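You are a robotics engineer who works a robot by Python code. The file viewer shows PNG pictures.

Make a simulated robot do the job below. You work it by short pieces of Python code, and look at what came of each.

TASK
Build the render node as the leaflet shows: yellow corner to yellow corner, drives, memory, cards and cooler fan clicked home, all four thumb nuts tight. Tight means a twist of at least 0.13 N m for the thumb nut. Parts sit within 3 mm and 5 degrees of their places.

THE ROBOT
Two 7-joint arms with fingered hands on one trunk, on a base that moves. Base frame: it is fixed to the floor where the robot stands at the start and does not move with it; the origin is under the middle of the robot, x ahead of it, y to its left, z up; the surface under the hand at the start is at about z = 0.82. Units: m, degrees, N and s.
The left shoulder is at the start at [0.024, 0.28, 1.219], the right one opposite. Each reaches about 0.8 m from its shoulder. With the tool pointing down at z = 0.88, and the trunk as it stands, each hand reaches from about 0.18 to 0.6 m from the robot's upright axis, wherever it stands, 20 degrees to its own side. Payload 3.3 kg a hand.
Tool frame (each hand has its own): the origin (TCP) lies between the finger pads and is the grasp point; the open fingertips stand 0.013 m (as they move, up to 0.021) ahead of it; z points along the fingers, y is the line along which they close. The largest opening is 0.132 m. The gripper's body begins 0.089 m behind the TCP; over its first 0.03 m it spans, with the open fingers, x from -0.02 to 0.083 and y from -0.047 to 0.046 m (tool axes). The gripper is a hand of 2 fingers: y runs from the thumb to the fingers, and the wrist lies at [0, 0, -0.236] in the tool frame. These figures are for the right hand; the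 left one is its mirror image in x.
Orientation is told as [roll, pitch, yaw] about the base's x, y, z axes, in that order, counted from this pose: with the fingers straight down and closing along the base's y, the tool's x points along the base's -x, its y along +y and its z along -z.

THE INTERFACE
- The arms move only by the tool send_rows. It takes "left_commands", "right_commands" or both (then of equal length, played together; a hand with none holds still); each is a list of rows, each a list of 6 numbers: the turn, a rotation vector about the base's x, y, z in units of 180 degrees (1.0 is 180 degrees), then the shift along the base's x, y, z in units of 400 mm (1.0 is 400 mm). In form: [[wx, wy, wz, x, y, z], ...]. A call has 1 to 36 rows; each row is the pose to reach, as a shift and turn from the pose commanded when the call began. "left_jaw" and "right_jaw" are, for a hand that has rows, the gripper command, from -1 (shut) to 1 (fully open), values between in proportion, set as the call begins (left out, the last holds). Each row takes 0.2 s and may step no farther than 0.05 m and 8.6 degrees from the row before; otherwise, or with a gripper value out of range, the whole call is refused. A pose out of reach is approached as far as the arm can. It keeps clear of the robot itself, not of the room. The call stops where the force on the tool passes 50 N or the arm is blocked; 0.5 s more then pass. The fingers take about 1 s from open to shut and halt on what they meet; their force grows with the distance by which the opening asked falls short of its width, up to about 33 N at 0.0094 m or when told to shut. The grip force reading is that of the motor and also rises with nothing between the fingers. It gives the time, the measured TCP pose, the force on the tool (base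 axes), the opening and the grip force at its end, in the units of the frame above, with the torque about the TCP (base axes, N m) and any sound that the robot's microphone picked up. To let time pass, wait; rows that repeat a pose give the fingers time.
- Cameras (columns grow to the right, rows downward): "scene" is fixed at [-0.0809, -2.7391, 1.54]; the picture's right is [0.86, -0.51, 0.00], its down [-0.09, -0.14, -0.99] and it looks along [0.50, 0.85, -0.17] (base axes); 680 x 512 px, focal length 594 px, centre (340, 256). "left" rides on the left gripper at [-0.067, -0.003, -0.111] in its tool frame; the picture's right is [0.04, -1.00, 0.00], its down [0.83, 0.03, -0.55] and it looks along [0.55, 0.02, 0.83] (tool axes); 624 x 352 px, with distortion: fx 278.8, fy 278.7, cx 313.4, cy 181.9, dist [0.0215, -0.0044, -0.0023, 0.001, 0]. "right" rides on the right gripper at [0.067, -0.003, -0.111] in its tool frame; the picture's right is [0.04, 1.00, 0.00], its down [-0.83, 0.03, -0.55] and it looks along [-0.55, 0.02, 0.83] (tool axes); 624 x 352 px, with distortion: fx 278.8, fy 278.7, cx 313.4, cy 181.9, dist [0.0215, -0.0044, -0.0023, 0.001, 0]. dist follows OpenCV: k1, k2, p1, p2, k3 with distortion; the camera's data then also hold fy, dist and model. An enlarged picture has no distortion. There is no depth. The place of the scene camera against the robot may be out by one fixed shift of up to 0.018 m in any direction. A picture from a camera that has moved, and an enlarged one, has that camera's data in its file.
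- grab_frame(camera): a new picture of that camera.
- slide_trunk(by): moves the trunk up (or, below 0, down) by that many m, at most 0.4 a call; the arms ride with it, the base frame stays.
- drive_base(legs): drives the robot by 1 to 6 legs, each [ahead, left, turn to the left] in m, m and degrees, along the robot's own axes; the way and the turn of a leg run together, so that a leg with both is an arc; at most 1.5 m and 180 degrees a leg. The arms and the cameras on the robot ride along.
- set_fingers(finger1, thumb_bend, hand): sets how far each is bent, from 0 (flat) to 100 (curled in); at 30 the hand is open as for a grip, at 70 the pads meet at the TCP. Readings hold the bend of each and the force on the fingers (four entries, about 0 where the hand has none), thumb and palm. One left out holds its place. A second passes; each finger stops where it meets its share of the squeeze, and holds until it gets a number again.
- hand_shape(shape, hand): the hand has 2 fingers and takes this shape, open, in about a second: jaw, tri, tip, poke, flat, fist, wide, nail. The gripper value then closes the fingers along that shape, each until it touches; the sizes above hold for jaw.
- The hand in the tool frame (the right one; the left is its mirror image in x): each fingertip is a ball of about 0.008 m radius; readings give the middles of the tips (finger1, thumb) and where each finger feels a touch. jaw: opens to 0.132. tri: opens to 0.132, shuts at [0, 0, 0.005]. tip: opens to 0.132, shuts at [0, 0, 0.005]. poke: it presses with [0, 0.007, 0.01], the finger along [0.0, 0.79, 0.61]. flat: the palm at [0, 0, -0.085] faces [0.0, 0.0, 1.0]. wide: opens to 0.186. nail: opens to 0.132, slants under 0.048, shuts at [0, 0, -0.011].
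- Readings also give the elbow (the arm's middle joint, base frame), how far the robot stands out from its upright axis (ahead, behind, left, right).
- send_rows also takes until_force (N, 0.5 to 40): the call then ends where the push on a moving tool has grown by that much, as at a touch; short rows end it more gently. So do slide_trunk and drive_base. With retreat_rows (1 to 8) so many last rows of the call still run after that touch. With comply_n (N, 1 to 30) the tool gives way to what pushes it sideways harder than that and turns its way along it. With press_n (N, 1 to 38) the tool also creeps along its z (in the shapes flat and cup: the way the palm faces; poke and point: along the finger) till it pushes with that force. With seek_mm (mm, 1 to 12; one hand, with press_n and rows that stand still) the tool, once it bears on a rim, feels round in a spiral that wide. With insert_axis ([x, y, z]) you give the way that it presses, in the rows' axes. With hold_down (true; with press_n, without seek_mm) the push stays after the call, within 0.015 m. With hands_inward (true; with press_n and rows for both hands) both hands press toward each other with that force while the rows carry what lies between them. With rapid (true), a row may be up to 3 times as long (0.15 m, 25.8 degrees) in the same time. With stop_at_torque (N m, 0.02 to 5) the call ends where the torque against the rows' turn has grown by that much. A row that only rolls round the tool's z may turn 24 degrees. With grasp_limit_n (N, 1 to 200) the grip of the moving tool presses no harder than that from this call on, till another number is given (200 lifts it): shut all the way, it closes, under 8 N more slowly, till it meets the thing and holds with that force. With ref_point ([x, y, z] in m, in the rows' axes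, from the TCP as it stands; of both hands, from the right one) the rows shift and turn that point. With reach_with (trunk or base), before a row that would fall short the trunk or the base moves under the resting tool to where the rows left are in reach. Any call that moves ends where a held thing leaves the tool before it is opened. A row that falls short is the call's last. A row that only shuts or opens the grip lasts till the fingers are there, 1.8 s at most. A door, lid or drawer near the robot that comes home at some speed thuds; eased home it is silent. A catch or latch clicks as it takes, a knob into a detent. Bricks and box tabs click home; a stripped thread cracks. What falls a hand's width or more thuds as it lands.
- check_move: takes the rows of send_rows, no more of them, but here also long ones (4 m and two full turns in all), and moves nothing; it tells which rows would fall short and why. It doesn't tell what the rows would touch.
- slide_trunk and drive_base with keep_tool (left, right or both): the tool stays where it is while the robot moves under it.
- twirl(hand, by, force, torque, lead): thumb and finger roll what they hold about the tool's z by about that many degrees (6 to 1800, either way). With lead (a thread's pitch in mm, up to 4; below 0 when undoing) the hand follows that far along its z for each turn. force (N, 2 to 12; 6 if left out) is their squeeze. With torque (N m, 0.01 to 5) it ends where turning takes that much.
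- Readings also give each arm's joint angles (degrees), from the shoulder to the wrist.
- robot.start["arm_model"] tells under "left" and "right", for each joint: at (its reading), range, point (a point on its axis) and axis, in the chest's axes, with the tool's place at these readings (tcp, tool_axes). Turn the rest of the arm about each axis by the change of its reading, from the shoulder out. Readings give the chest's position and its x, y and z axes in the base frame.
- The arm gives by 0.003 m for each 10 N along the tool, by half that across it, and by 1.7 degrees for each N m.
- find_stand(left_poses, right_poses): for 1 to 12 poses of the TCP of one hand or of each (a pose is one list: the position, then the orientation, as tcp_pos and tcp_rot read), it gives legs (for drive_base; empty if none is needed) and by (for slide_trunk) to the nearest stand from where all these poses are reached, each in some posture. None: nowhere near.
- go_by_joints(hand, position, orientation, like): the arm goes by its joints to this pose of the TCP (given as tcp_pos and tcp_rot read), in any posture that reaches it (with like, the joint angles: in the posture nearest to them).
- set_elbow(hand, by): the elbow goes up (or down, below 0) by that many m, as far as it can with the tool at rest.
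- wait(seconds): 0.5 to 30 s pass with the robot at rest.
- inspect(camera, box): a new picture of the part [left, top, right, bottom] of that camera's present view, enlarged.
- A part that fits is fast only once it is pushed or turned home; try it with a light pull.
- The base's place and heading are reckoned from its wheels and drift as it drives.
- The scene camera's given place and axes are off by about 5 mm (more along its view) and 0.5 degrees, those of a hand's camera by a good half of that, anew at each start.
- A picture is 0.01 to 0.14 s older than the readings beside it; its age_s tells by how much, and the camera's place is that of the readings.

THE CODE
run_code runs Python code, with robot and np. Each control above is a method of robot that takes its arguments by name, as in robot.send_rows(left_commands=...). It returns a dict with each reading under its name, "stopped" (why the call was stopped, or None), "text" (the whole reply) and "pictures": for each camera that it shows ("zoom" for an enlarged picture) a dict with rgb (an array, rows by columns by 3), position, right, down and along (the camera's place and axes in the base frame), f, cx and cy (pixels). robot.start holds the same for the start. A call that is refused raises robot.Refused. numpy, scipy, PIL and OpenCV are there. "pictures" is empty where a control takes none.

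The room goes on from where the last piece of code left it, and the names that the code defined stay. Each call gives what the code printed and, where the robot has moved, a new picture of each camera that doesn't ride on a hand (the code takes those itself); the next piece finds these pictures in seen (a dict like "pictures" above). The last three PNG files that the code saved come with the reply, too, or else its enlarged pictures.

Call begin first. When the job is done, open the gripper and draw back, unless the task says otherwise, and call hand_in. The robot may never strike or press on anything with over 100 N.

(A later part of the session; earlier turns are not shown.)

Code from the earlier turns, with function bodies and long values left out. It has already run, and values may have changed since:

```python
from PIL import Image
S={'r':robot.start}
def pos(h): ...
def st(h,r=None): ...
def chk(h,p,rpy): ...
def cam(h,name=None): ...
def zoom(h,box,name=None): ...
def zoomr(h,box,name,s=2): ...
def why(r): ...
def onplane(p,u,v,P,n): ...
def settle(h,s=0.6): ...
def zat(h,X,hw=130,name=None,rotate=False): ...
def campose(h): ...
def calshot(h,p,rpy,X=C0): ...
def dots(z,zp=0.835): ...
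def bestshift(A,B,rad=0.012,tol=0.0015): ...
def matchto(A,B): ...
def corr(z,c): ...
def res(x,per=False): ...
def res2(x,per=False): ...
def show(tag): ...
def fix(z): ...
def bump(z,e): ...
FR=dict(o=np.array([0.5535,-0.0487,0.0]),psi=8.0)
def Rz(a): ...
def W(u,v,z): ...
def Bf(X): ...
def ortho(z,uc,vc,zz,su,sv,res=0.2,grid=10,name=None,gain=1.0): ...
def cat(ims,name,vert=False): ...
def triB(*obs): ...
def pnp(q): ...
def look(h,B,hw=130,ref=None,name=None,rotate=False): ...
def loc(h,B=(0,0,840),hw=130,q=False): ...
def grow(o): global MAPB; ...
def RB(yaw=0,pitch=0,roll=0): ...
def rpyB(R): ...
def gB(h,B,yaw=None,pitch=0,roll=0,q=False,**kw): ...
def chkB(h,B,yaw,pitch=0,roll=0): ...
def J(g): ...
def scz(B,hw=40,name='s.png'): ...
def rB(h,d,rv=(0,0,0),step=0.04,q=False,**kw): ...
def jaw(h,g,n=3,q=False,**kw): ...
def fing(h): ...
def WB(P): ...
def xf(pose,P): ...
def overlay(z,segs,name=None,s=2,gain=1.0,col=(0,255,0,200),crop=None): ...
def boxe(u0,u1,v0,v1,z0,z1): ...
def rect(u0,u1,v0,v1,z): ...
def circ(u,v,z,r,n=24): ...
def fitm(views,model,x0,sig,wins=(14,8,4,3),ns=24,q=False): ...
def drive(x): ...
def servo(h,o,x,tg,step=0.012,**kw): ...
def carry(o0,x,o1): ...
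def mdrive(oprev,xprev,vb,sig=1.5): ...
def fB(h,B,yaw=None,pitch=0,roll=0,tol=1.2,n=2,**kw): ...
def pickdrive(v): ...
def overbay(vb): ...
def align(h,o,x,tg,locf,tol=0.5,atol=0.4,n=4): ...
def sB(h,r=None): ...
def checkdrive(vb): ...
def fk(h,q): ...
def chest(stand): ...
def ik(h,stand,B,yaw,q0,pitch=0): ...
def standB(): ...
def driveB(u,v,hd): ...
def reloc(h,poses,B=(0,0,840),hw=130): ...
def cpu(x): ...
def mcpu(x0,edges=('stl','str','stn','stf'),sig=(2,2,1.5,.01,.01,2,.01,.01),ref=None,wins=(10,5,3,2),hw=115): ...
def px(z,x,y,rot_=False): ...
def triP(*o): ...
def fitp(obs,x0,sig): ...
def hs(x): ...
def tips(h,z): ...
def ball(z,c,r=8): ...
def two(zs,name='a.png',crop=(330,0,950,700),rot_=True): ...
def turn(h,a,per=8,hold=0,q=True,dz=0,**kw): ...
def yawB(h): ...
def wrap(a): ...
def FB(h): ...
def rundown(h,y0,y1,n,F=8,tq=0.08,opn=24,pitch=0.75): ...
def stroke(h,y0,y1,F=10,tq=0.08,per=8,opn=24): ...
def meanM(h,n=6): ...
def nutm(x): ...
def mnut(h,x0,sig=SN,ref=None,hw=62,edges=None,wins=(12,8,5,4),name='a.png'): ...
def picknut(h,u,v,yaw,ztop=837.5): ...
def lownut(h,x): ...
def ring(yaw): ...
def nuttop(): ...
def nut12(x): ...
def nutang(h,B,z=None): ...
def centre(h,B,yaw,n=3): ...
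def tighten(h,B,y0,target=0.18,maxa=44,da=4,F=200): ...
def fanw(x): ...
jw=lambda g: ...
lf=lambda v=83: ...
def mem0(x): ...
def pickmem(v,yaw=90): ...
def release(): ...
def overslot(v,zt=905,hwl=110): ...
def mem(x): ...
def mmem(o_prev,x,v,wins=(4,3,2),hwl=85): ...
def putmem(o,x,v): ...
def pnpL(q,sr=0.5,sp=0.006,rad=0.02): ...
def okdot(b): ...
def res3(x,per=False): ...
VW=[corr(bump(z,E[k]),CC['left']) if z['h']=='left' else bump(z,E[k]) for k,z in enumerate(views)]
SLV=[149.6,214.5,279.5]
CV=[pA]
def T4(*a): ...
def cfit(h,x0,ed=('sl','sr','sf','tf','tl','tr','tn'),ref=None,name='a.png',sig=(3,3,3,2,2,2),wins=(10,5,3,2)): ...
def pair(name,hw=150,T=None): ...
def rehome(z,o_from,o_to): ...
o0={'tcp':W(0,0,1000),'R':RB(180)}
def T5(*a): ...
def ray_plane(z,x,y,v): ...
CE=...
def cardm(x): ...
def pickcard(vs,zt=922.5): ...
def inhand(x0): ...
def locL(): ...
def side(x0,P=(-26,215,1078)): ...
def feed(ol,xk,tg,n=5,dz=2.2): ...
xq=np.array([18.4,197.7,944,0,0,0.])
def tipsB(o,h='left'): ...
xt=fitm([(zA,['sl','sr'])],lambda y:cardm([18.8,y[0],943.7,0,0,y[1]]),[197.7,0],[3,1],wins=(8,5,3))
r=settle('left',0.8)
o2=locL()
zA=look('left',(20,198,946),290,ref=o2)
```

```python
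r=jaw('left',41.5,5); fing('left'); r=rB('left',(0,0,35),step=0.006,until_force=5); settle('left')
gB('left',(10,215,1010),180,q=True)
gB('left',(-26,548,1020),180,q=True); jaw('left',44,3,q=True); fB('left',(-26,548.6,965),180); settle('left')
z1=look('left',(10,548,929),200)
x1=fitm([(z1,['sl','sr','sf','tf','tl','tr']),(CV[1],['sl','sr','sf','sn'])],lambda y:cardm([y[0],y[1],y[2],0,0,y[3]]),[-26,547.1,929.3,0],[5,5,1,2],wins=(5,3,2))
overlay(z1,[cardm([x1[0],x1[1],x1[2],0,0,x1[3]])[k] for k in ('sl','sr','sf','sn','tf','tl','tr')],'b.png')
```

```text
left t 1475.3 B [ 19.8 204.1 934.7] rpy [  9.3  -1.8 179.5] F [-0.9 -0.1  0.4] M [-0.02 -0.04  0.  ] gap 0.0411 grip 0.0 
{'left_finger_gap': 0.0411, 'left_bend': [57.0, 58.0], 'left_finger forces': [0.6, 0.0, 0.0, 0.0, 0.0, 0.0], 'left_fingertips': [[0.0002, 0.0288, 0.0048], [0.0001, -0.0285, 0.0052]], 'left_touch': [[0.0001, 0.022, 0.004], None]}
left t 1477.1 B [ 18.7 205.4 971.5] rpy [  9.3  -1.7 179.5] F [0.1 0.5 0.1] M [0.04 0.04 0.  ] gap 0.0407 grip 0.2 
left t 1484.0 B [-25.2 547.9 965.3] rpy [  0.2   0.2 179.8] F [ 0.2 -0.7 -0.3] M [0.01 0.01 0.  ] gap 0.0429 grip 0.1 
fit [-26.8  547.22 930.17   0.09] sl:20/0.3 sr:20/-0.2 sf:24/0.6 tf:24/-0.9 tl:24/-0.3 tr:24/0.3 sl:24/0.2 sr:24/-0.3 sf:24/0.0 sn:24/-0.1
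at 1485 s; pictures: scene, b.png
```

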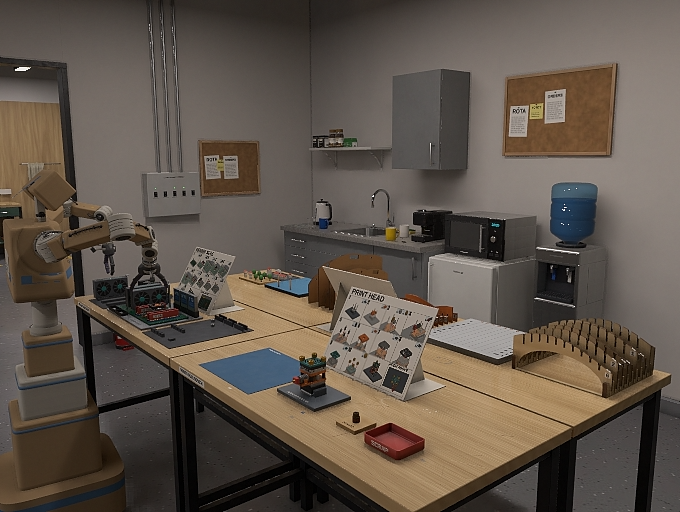

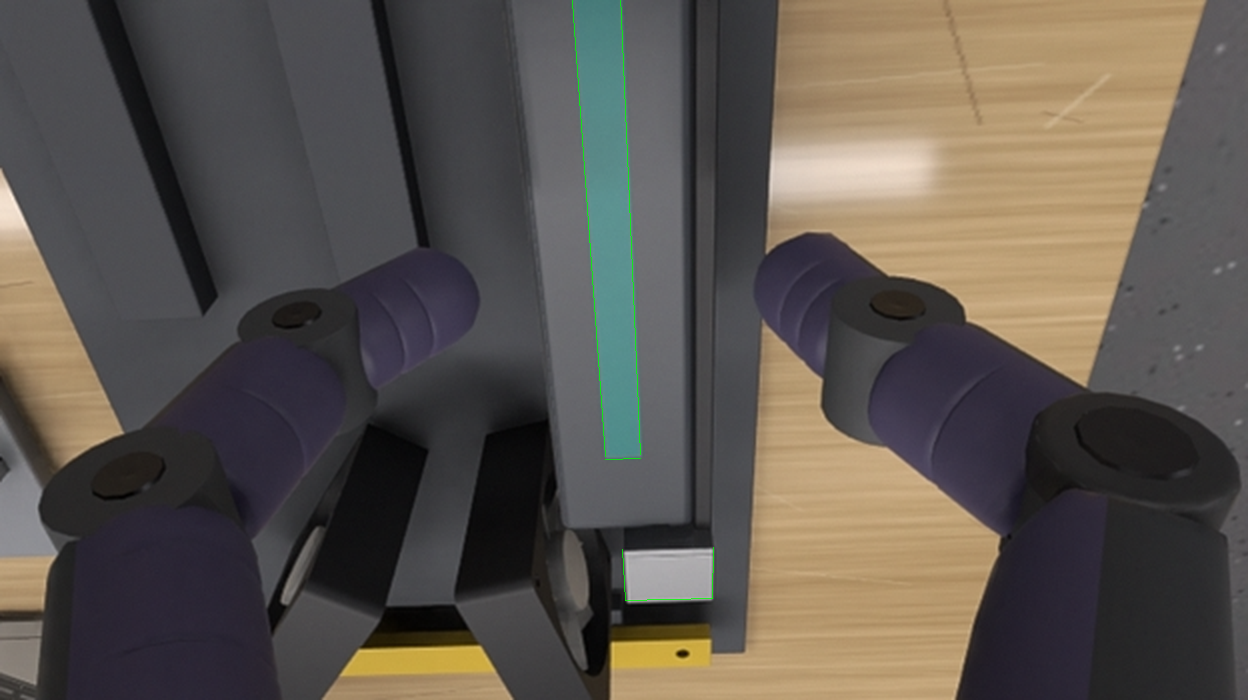

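```python
pc=pickcard(547.2,923.3)
gB('left',(-25,547,1060),180,step=0.015,q=True)
xs3,xe3=inhand(np.array([-0.3,-1.2,1006.7,0.,-0.2,0]))
```

```text
left t 1486.8 B [-25.4 549.1 924.1] rpy [ -0.2  -0.2 179.8] F [-0.3 -0.2  0. ] M [ 0.04 -0.04 -0.01] gap 0.0429 grip 0.2 
left t 1489.4 B [-24.6 549.8 923.8] rpy [   0.     0.  -179.9] F [-0.5 -0.5  0. ] M [-0.    0.05 -0.02] gap 0.0429 grip 0.1 
left t 1491.8 B [-25.3 550.3 922.7] rpy [   0.     0.  -179.9] F [-0.1 -0.6  0.4] M [-0.02  0.02  0.06] gap 0.0304 grip 25.0 
{'left_finger_gap': 0.0304, 'left_bend': [61.0, 60.0], 'left_finger forces': [23.3, 0.0, 0.0, 0.0, 23.5, 0.0], 'left_fingertips': [[0.0002, 0.0226, 0.0051], [-0.0011, -0.0226, 0.0039]], 'left_touch': [[0.0002, 0.0182, 0.0046], [0.0004, -0.0181, 0.0048]]}
left t 1494.2 B [-24.7 551.5 949. ] rpy [   0.    0. -180.] F [ 0.8  0.6 -4.2] M [-0.01  0.04 -0.01] gap 0.0304 grip 24.8 
[0.23, 0.07, -4.04] [0.01, -0.01, 0.06] 0.0304
side [  -0.17   -1.04 1004.69    0.     -0.41   -0.89]
fit [   0.12   -0.16 1004.69    0.35   -0.42   -0.6 ] pl:18/0.0 srf:24/0.0
conn side [[-22.55, 16.12, 900.72], [66.03, 14.74, 901.36]] end [[-22.34, 17.52, 900.83], [66.25, 16.59, 901.47]]
at 1511 s; pictures: scene, b.png, a.png
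```

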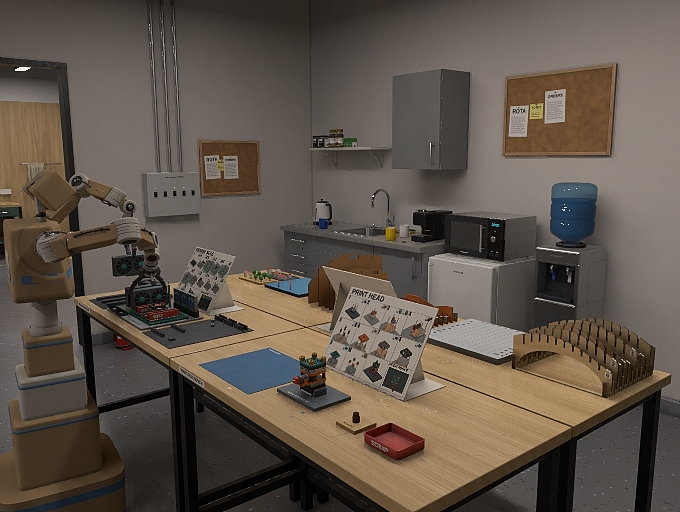

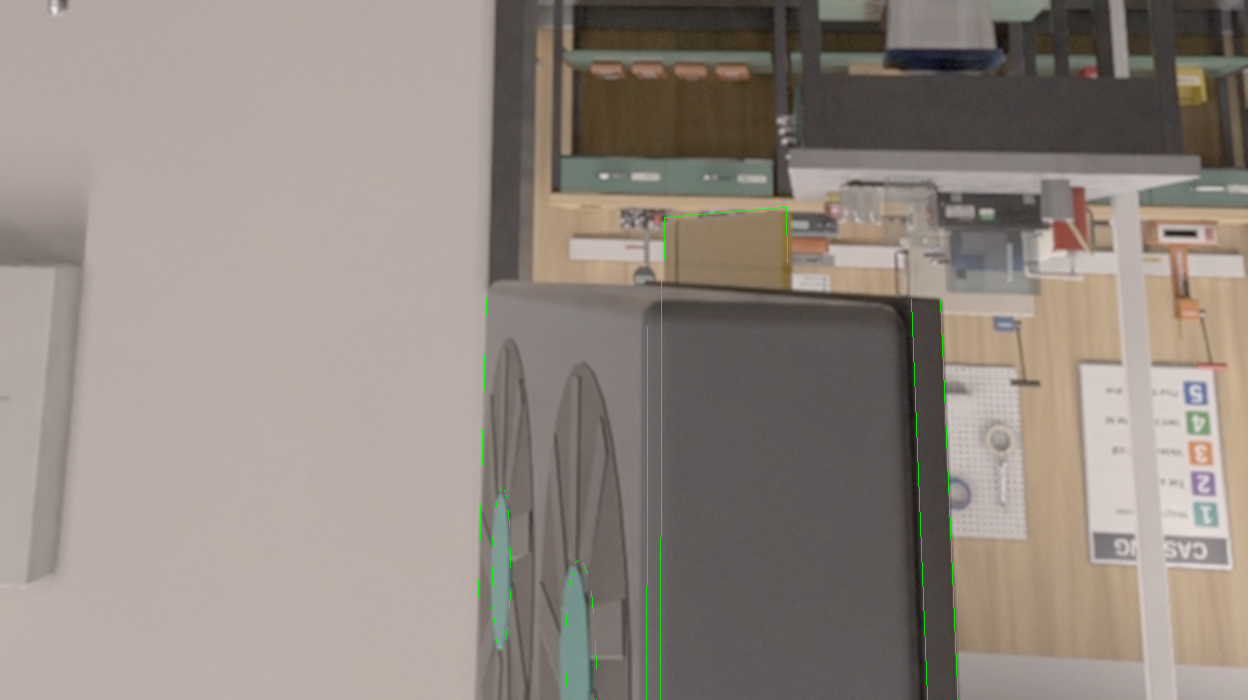

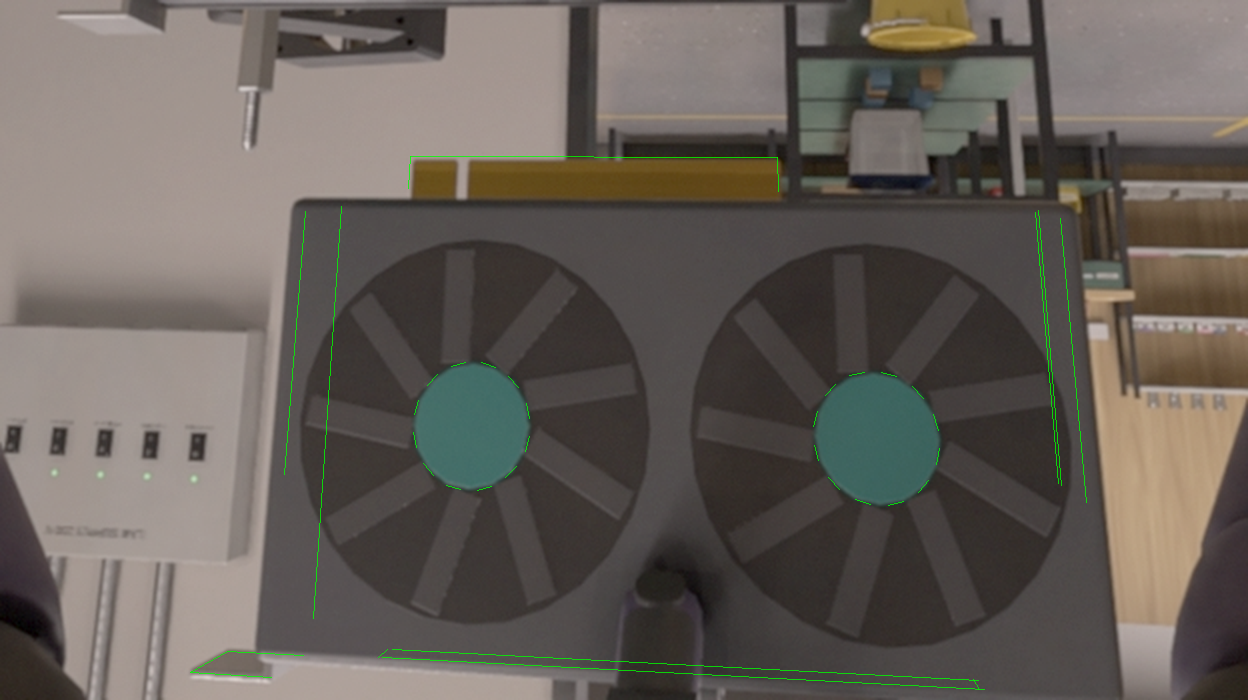

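```python
XH3=np.array([-0.4,-1.0,1005.3,0.55,-0.42,-0.8]); print(xf(XH3,CE['cb']).round(2))
cat([ortho(z,20,315,832,60,40,0.12,5) for z in (VW[4],VW[12],VW[11],zA)],'b.png')
gB('right',(-45,-40,985),75,-35,q=True)
gB('left',(5,262,1075),180,step=0.02,q=True); gB('left',(14,264,985),180,step=0.015,until_force=5); settle('left')
zz=look('left',(10,240,930),290)
REF={'a_sl':[(-40.6,201.6,944),(20,201.6,944)],'a_sr':[(-40.6,193.8,944),(20,193.8,944)],'a_sn':[(-40.6,193.8,944),(-40.6,201.6,944)],'tray':[(-40,321,832),(50,321,832)]}
overlay(zz,list(REF.values())+[cardm(carry(o0,XH3,zz))[k] for k in ('sl','sr','sf','sn','tf','tl','tr')],'a.png')
```

```text
[[-22.8   17.12 901.5 ]
 [ 65.79  15.88 902.14]]
left t 1517.0 B [ 13.6 261.6 984.9] rpy [  0.1   0.1 179.7] F [-0.3  0.1 -4.6] M [0.06 0.03 0.02] gap 0.0304 grip 24.9
at 1518 s; pictures: scene, b.png, a.png
```

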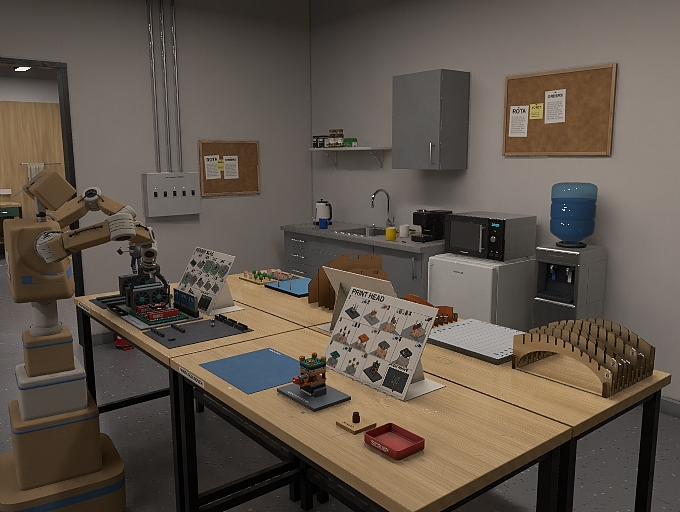

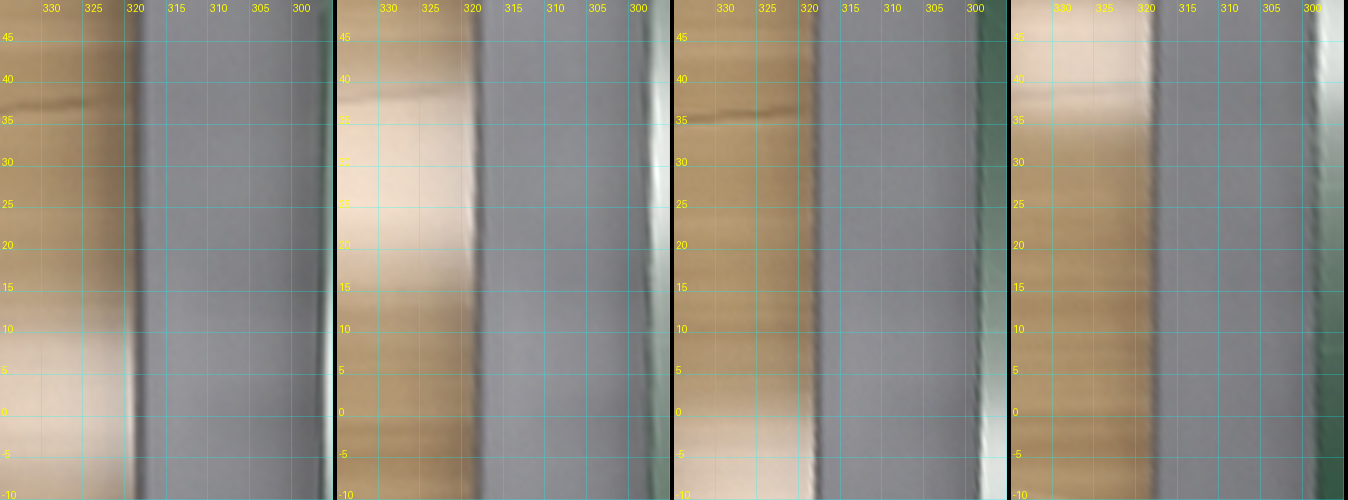

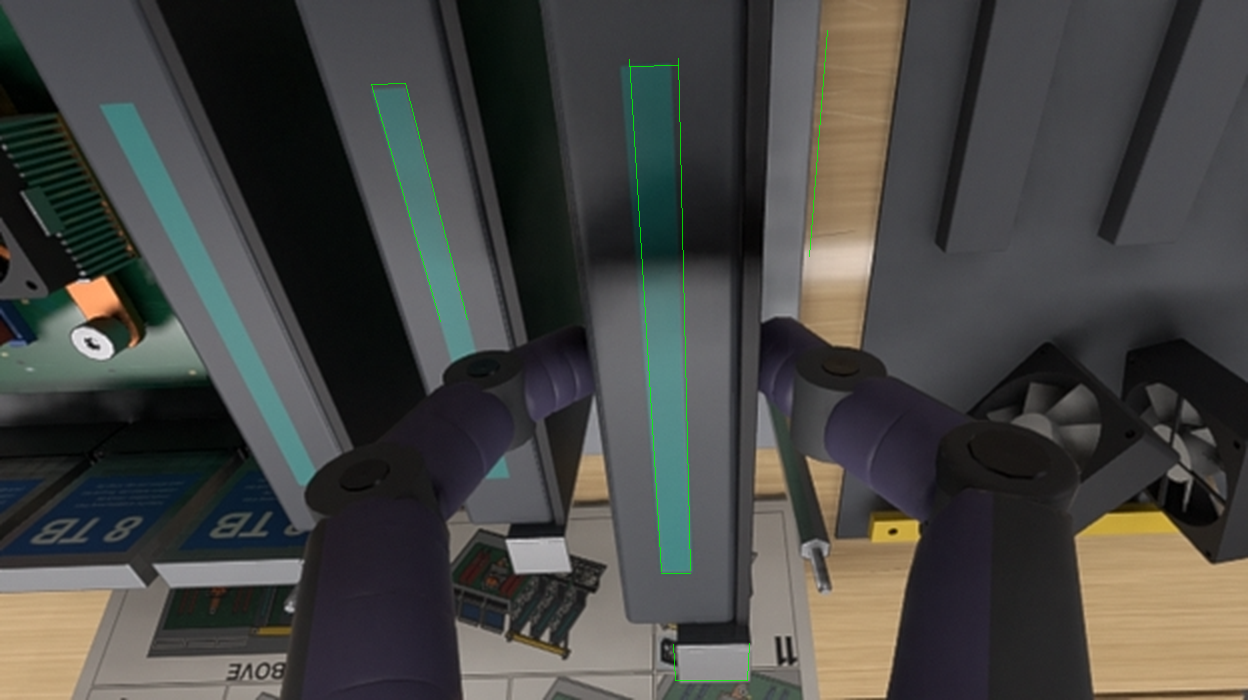

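```python
REF['tray']=[(-40,318.7,832),(35,318.7,832)]; REF['a_sl'][1]=(10,201.6,944); REF['a_sr'][1]=(10,193.8,944)
REF['a_sl'][0]=(-40,201.6,944); REF['a_sr'][0]=(-40,193.8,944); REF['a_sn']=[(-40.3,193.8,944),(-40.3,201.6,944)]
def locE(h='left',REF=REF,T=None,hw=290,sig=(2,2,0.7),q=False):
    p=Bf(pos(h)); z=look(h,T if T is not None else (p[0]-10,p[1]-15,930),hw)
    d=fitm([(z,list(REF))],lambda y:{k:np.array(v)-y for k,v in REF.items()},[0,0,0],sig,wins=(5,3,2),q=True)
    o=bump(z,np.r_[Rz(FR['psi'])@d/1000,0,0,0]); 
    if not q: print('locE',d.round(2),Bf(o['tcp']).round(2),rpyB(o['R']).round(2))
    return o
def refit(o,x):
    y=fitm([(o,['sl','sr'])],lambda y:cardm(np.r_[x[0],y[0],x[2:5],y[1]]),[x[1],x[5]],[2,1],wins=(6,4,2),q=True); x=x.copy(); x[1],x[5]=y; return x
ol=locE(); xk=carry(o0,XH3,ol); print(xk.round(2)); xk=refit(ol,xk); print(xk.round(2), 'in hand',carry(ol,xk,o0).round(2))
ol,xk=align('left',ol,xk,[18.3,SLV[2]-16.8,849.5+103.8+10],locE,n=1); xk=refit(ol,xk); print(xk.round(2))
ol,xk=align('left',ol,xk,[18.3,SLV[2]-16.8,849.5+103.8+2.5],locE,tol=0.5,atol=0.35,n=5); xk=refit(ol,xk); print(xk.round(2))
print(xf(xk,CE['cb']).round(2))
overlay(ol,list(REF.values())+[cardm(xk)[k] for k in ('sl','sr','sf','sn','tf','tl','tr')],'a.png')
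```

```text
locE [-0.72  1.46  2.52] [ 13.23 261.89 987.36] [  0.11   0.06 179.75]
[ 12.82 260.91 992.66   0.44  -0.48  -1.05]
[ 12.82 260.28 992.66   0.44  -0.48  -0.32] in hand [  -0.4    -1.63 1005.3     0.55   -0.42   -0.07]
move [  5.43   2.39 -29.38] [-0.44  0.48  0.32]
locE [-0.06  1.33  1.69] [ 17.77 264.88 957.95] [   0.43   -0.35 -179.77]
  part [ 17.41 263.29 963.27   0.12  -0.07   0.16]
[ 17.41 263.27 963.27   0.12  -0.07   0.17]
move [ 0.89 -0.59 -7.47] [-0.12  0.07 -0.17]
locE [ 0.45  0.6  -0.19] [ 19.19 263.7  948.63] [   0.44   -0.36 -179.83]
  part [ 18.83 262.1  953.94   0.11  -0.06   0.11]
move [-0.45  0.5   1.58] [-0.1   0.05 -0.09]
locE [-1.41  0.57  1.25] [ 19.4  265.05 951.87] [  0.62  -0.64 179.94]
  part [ 19.06 263.47 957.19  -0.07   0.22  -0.12]
move [-0.63 -0.65 -1.18] [ 0.06 -0.19  0.1 ]
locE [-0.27  0.2   0.46] [ 18.81 263.58 948.57] [  0.6   -0.65 179.89]
  part [ 18.47 262.   953.89  -0.05   0.23  -0.17]
move [-0.13  0.6   1.62] [ 0.04 -0.19  0.15]
locE [ 0.11 -0.01  0.76] [ 17.77 264.56 950.97] [  0.55  -0.65 179.92]
  part [ 17.43 262.97 956.29  -0.     0.23  -0.14]
move [ 0.75 -0.23 -0.41] [ 0.   -0.19  0.12]
locE [0.19 0.34 0.59] [ 19.33 263.85 950.62] [   0.55   -0.02 -179.64]
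  part [ 18.94 262.26 955.94  -0.    -0.4    0.3 ]
[ 18.94 262.27 955.94  -0.    -0.4    0.29]
[[ -3.81 278.95 851.97]
 [ 84.78 279.4  852.59]]
at 1526 s; pictures: scene, a.png
```

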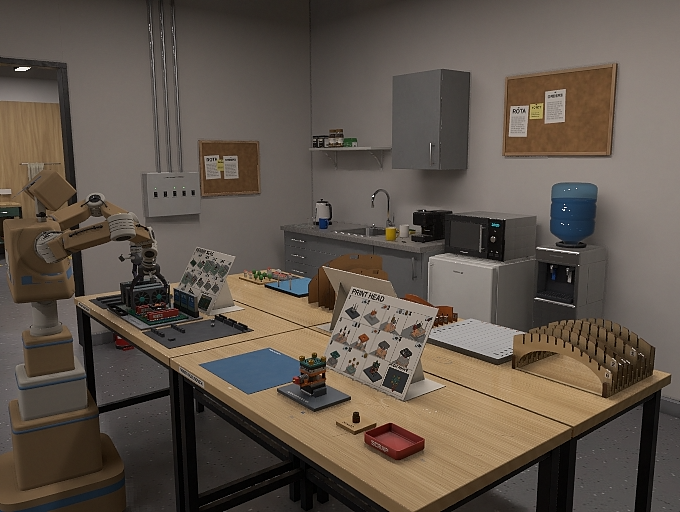

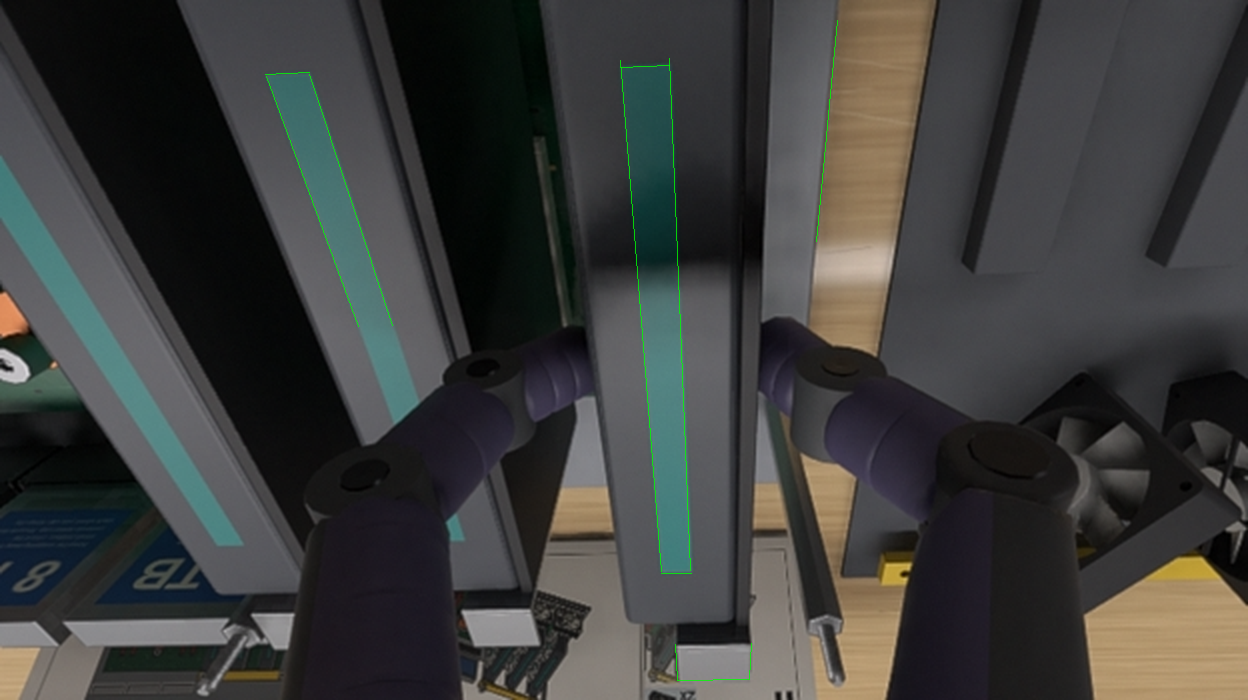

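```python
locL_old=locL; locL=lambda: locE(q=True)
rB('left',(-0.9,0.1,0),q=True); settle('left'); o2=locL(); xk=carry(ol,xk,o2); ol=o2; print(xf(xk,CE['cb']).round(2).tolist())
ol,xk=feed(ol,xk,(39.4,SLV[2]-0.2))
overlay(ol,list(REF.values())+[cardm(xk)[k] for k in ('sl','sr','sf','sn','tf','tl','tr')],'a.png')
```

```text
[[-5.25, 279.26, 851.53], [83.34, 279.64, 852.17]]
[[-5.4, 278.8, 848.7], [83.2, 279.1, 849.3]] [-0.3  0.2 -4. ] [0.0, 0.0, -0.04] None
[[-5.1, 279.5, 847.2], [83.5, 279.9, 847.8]] [-0.   0.4 -4.1] [0.02, 0.01, 0.01] None
[[-3.8, 279.0, 844.8], [84.8, 279.3, 845.4]] [-0.1  0.4 -4.2] [-0.03, -0.01, 0.01] None
[[-4.8, 278.9, 842.2], [83.8, 279.2, 842.7]] [-0.2  0.5 -4.2] [0.05, 0.02, 0.01] None
at 1533 s; pictures: scene, a.png
```

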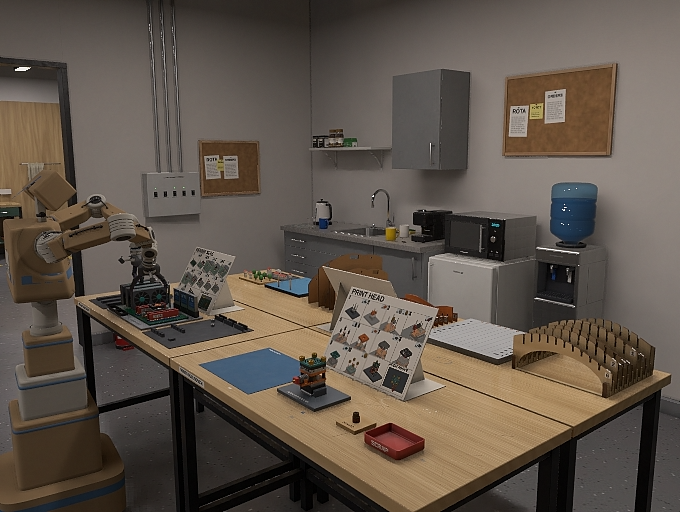

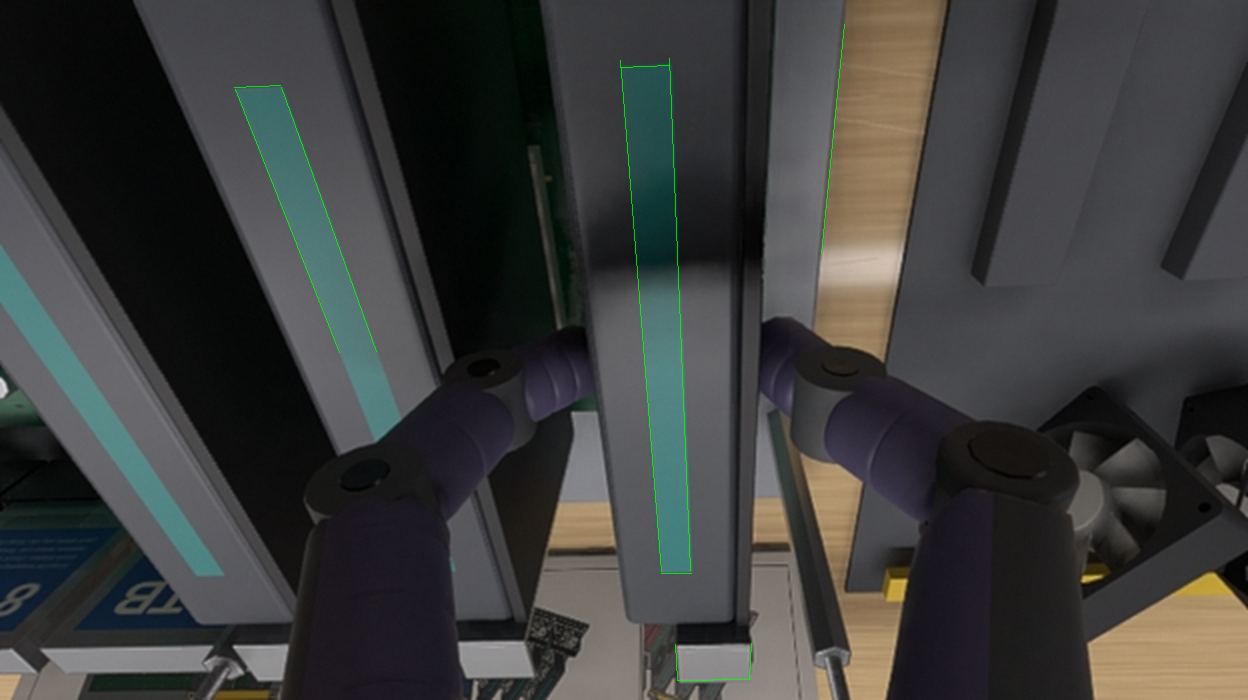

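```python
r=rB('left',(0,0.4,-9),step=0.001,until_force=13); why(r); r=settle('left',0.8); print(r['left_mean force'],r['left_moment']); fing('left')
o2=locE(); print(tipsB(o2)); xq3=xq+[0,65,0,0,0,0]
overlay(o2,list(REF.values())+[cardm(xq3)[k] for k in ('sl','sr','sf','sn','tf','tl','tr')],'a.png')
```

```text
left t 1536.2 B [ 18.7 263.8 939. ] rpy [   0.5    0.  -179.8] F [ 1.5 -1.6 -1.1] M [ 0.05 -0.01  0.  ] gap 0.0306 grip 25.1 ['heard: snap', 'stopped in row 10  (touch)']
["left joints allow a turn about the tool's z of: [260.0, -100.0]", 'heard: snap']
[1.31, -1.32, -1.86] [0.05, -0.01, 0.0]
{'left_finger_gap': 0.0306, 'left_bend': [62.0, 60.0], 'left_finger forces': [25.9, 0.0, 0.0, 0.0, 24.7, 0.0], 'left_fingertips': [[0.0002, 0.0226, 0.0051], [-0.0003, -0.0236, 0.0039]], 'left_touch': [[0.0002, 0.0183, 0.0051], [-0.0005, -0.0181, 0.0039]]}
locE [ 0.27  0.34 -0.64] [ 19.19 263.78 938.02] [   0.39    0.01 -179.68]
[[ 19.5 241.2 933.1]
 [ 18.8 287.4 934. ]]
at 1537 s; pictures: scene, a.png
```

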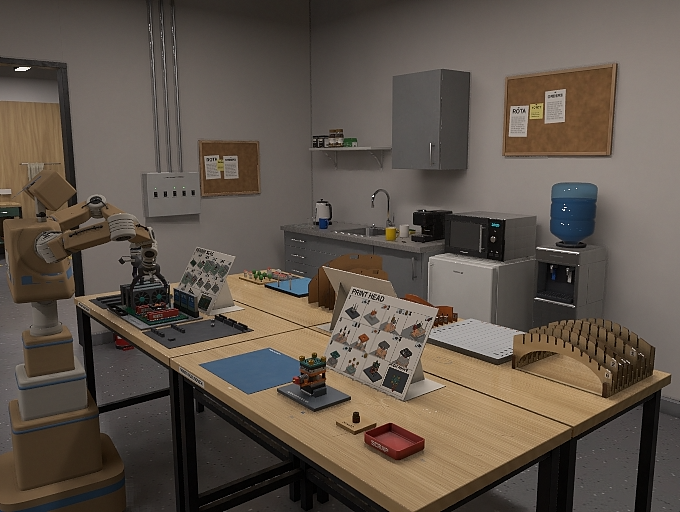

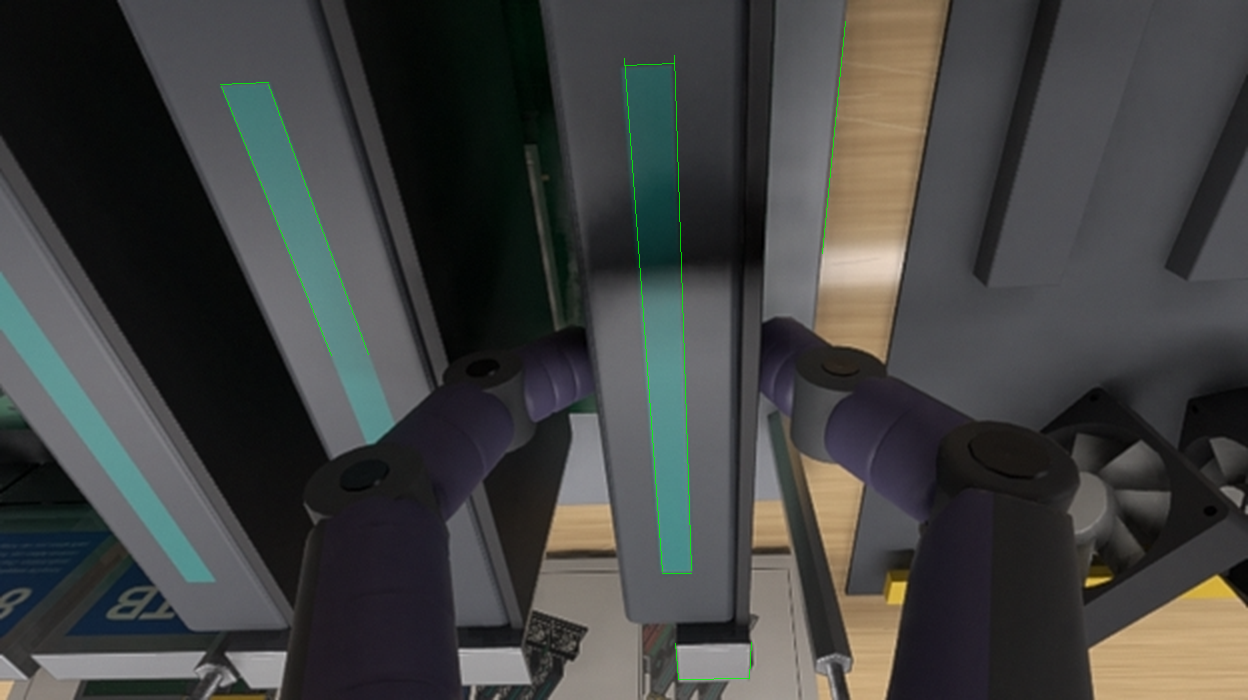

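```python
r=jaw('left',0,3,grasp_limit_n=5); fing('left')
r=rB('left',(0,1,1.5),(-6,0,0),astep=3,jaw=J(38.5)); fing('left')
r=rB('left',(0,0,30),step=0.006,until_force=6); fing('left')
gB('left',(0,230,1030),180,jaw=1); settle('left')
zz=look('left',(50,210,940),240)
overlay(zz,[cardm(xq+[0,d,0,0,0,0])[k] for d in (-65,0,65) for k in ('sl','sr','sf','sn','tf','tl','tr')],'a.png')
gB('left',(40,230,1040),180,25); settle('left'); p=cam('left','b.png')
```

```text
left t 1538.0 B [ 20.  263.5 939.1] rpy [   0.4    0.  -179.6] F [ 1.4 -1.7  0.5] M [ 0.03 -0.   -0.04] gap 0.03 grip 6.5 
{'left_finger_gap': 0.03, 'left_bend': [61.0, 61.0], 'left_finger forces': [8.4, 0.1, 0.0, 0.0, 7.0, 0.0], 'left_fingertips': [[0.0006, 0.0231, 0.0049], [-0.0003, -0.0253, 0.0049]], 'left_touch': [[-0.0002, 0.0183, 0.0058], [0.0001, -0.0187, 0.0043]]}
left t 1539.6 B [ 17.8 267.3 939.6] rpy [   6.6   -0.2 -179.8] F [0.4 0.5 0.3] M [ 0.   -0.04 -0.01] gap 0.0383 grip 0.0 
{'left_finger_gap': 0.0383, 'left_bend': [58.0, 58.0], 'left_finger forces': [0.2, 0.0, 0.1, 0.0, 0.1, 0.0], 'left_fingertips': [[0.0, 0.028, 0.0054], [-0.0002, -0.029, 0.0056]], 'left_touch': [[-0.0002, 0.0183, 0.0058], [0.0001, -0.0187, 0.0043]]}
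left t 1541.2 B [ 18.6 267.7 970.3] rpy [   6.6   -0.2 -179.8] F [ 0.1  0.3 -0.2] M [ 0.02 -0.01  0.01] gap 0.0378 grip 0.1 
{'left_finger_gap': 0.0378, 'left_bend': [58.0, 59.0], 'left_finger forces': [0.0, 0.0, 0.0, 0.0, 0.0, 0.0], 'left_fingertips': [[0.0, 0.028, 0.0054], [-0.0001, -0.0279, 0.0042]], 'left_touch': [[-0.0002, 0.0183, 0.0058], [0.0001, -0.0187, 0.0043]]}
left t 1542.1 B [  -2.3  226.9 1029.3] rpy [  0.2   0.  179.7] F [ 0.5 -0.8  0.5] M [-0.02  0.01 -0.01] gap 0.1252 grip 0.0 
left t 1544.8 B [  42.   229.4 1039. ] rpy [  0.3  25.2 179.8] F [ 0.9 -0.5  0.2] M [-0.02  0.04  0.  ] gap 0.1322 grip 0.1
at 1545 s; pictures: scene, a.png, b.png
```

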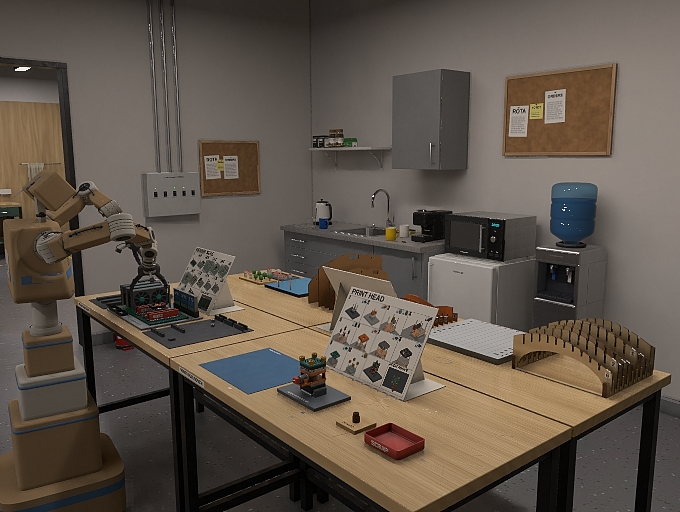

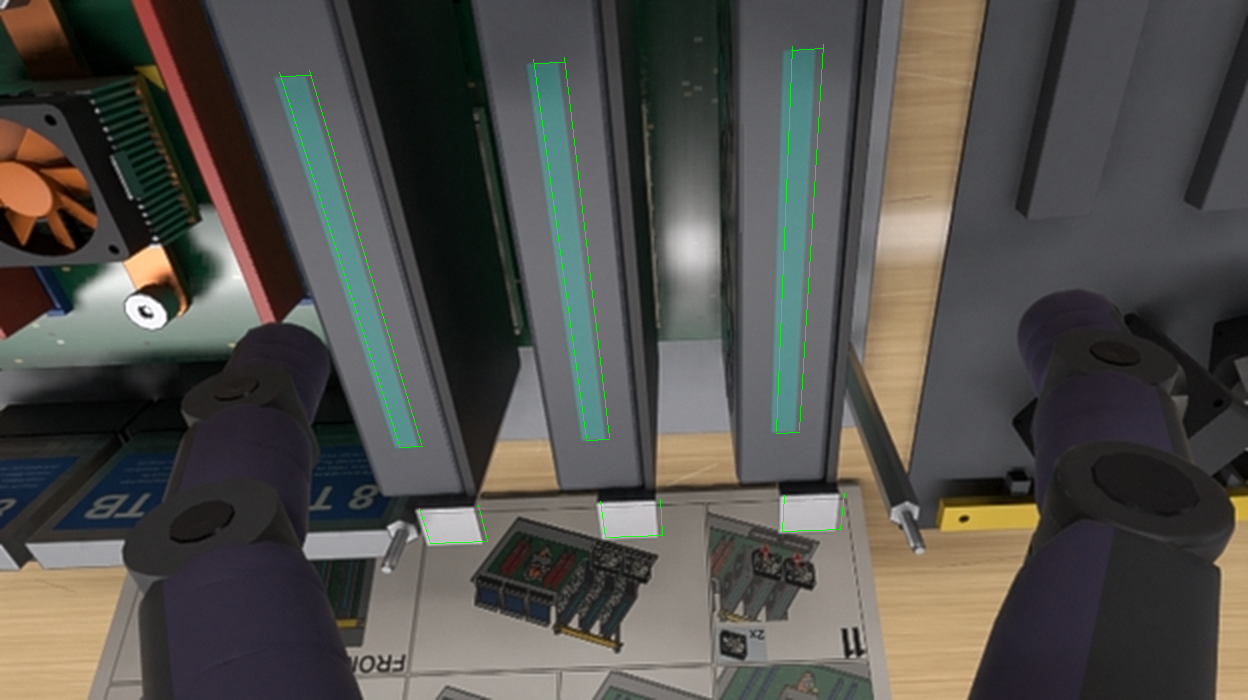

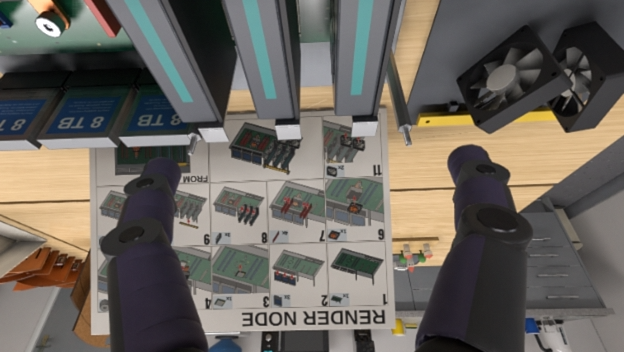

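```python
gB('left',(120,225,1010),180,8); settle('left'); p=cam('left')
Image.fromarray(np.asarray(p['rgb']).astype(np.uint8)[::-1,::-1]).resize((1248,704),Image.LANCZOS).save('a.png')
```

```text
left t 1546.6 B [ 122.1  225.8 1010.5] rpy [  -0.6    7.8 -180. ] F [ 0.3  0.9 -0.1] M [ 0.02  0.03 -0.01] gap 0.1322 grip 0.0
at 1547 s; pictures: scene, a.png
```

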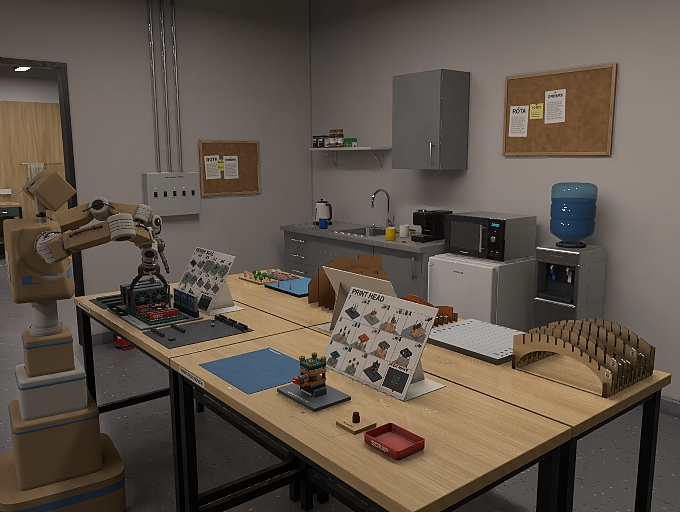

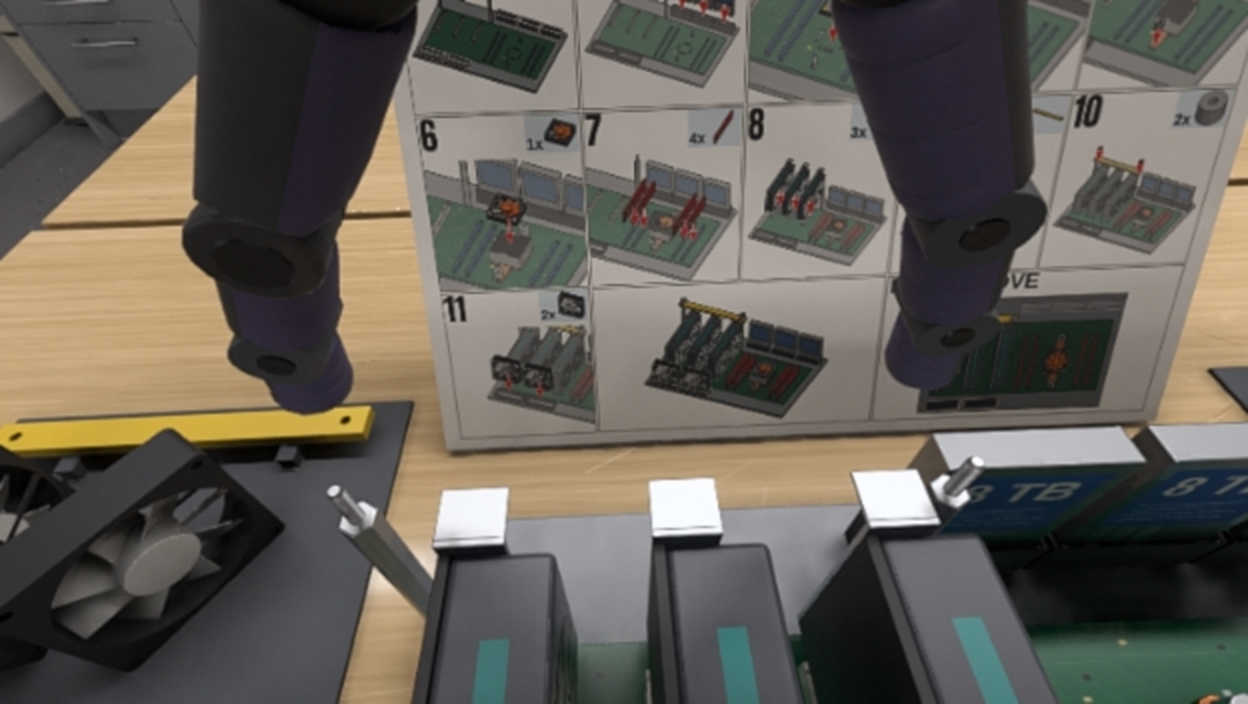

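```python
def zrot(h,x,y,hw,name,gain=1.0):
    cx,cy=623-x/2,351-y/2; z=zoom(h,[cx-hw,cy-hw*.564,cx+hw,cy+hw*.564]); a=np.asarray(z['rgb']).astype(np.uint8)[::-1,::-1]
    a=(255*(a/255.)**(1/gain)).astype(np.uint8)
    Image.fromarray(a).resize((a.shape[1]*2,a.shape[0]*2),Image.LANCZOS).save(name); return z
zrot('left',530,358,56,'a.png',1.4); zrot('left',735,355,58,'b.png',1.5); zrot('left',1125,185,80,'c.png',1.2)
LP=look('left',(113,215,955),200)
```

```text
Traceback (most recent call last):
  File "code166", line 5, in <module>
    zrot('left',530,358,56,'a.png',1.4); zrot('left',735,355,58,'b.png',1.5); zrot('left',1125,185,80,'c.png',1.2)
                                                                              ~~~~^^^^^^^^^^^^^^^^^^^^^^^^^^^^^^^^
  File "code166", line 2, in zrot
    cx,cy=623-x/2,351-y/2; z=zoom(h,[cx-hw,cy-hw*.564,cx+hw,cy+hw*.564]); a=np.asarray(z['rgb']).astype(np.uint8)[::-1,::-1]
                             ~~~~^^^^^^^^^^^^^^^^^^^^^^^^^^^^^^^^^^^^^^^
  File "code4", line 48, in zoom
    p=robot.inspect(camera=h,box=[int(round(b)) for b in box])['pictures']['zoom']
      ~~~~~~~~~~~~~^^^^^^^^^^^^^^^^^^^^^^^^^^^^^^^^^^^^^^^^^^^
Refused: -20 is not a number from 0 to 624
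at 1547 s; pictures: a.png, b.png
```

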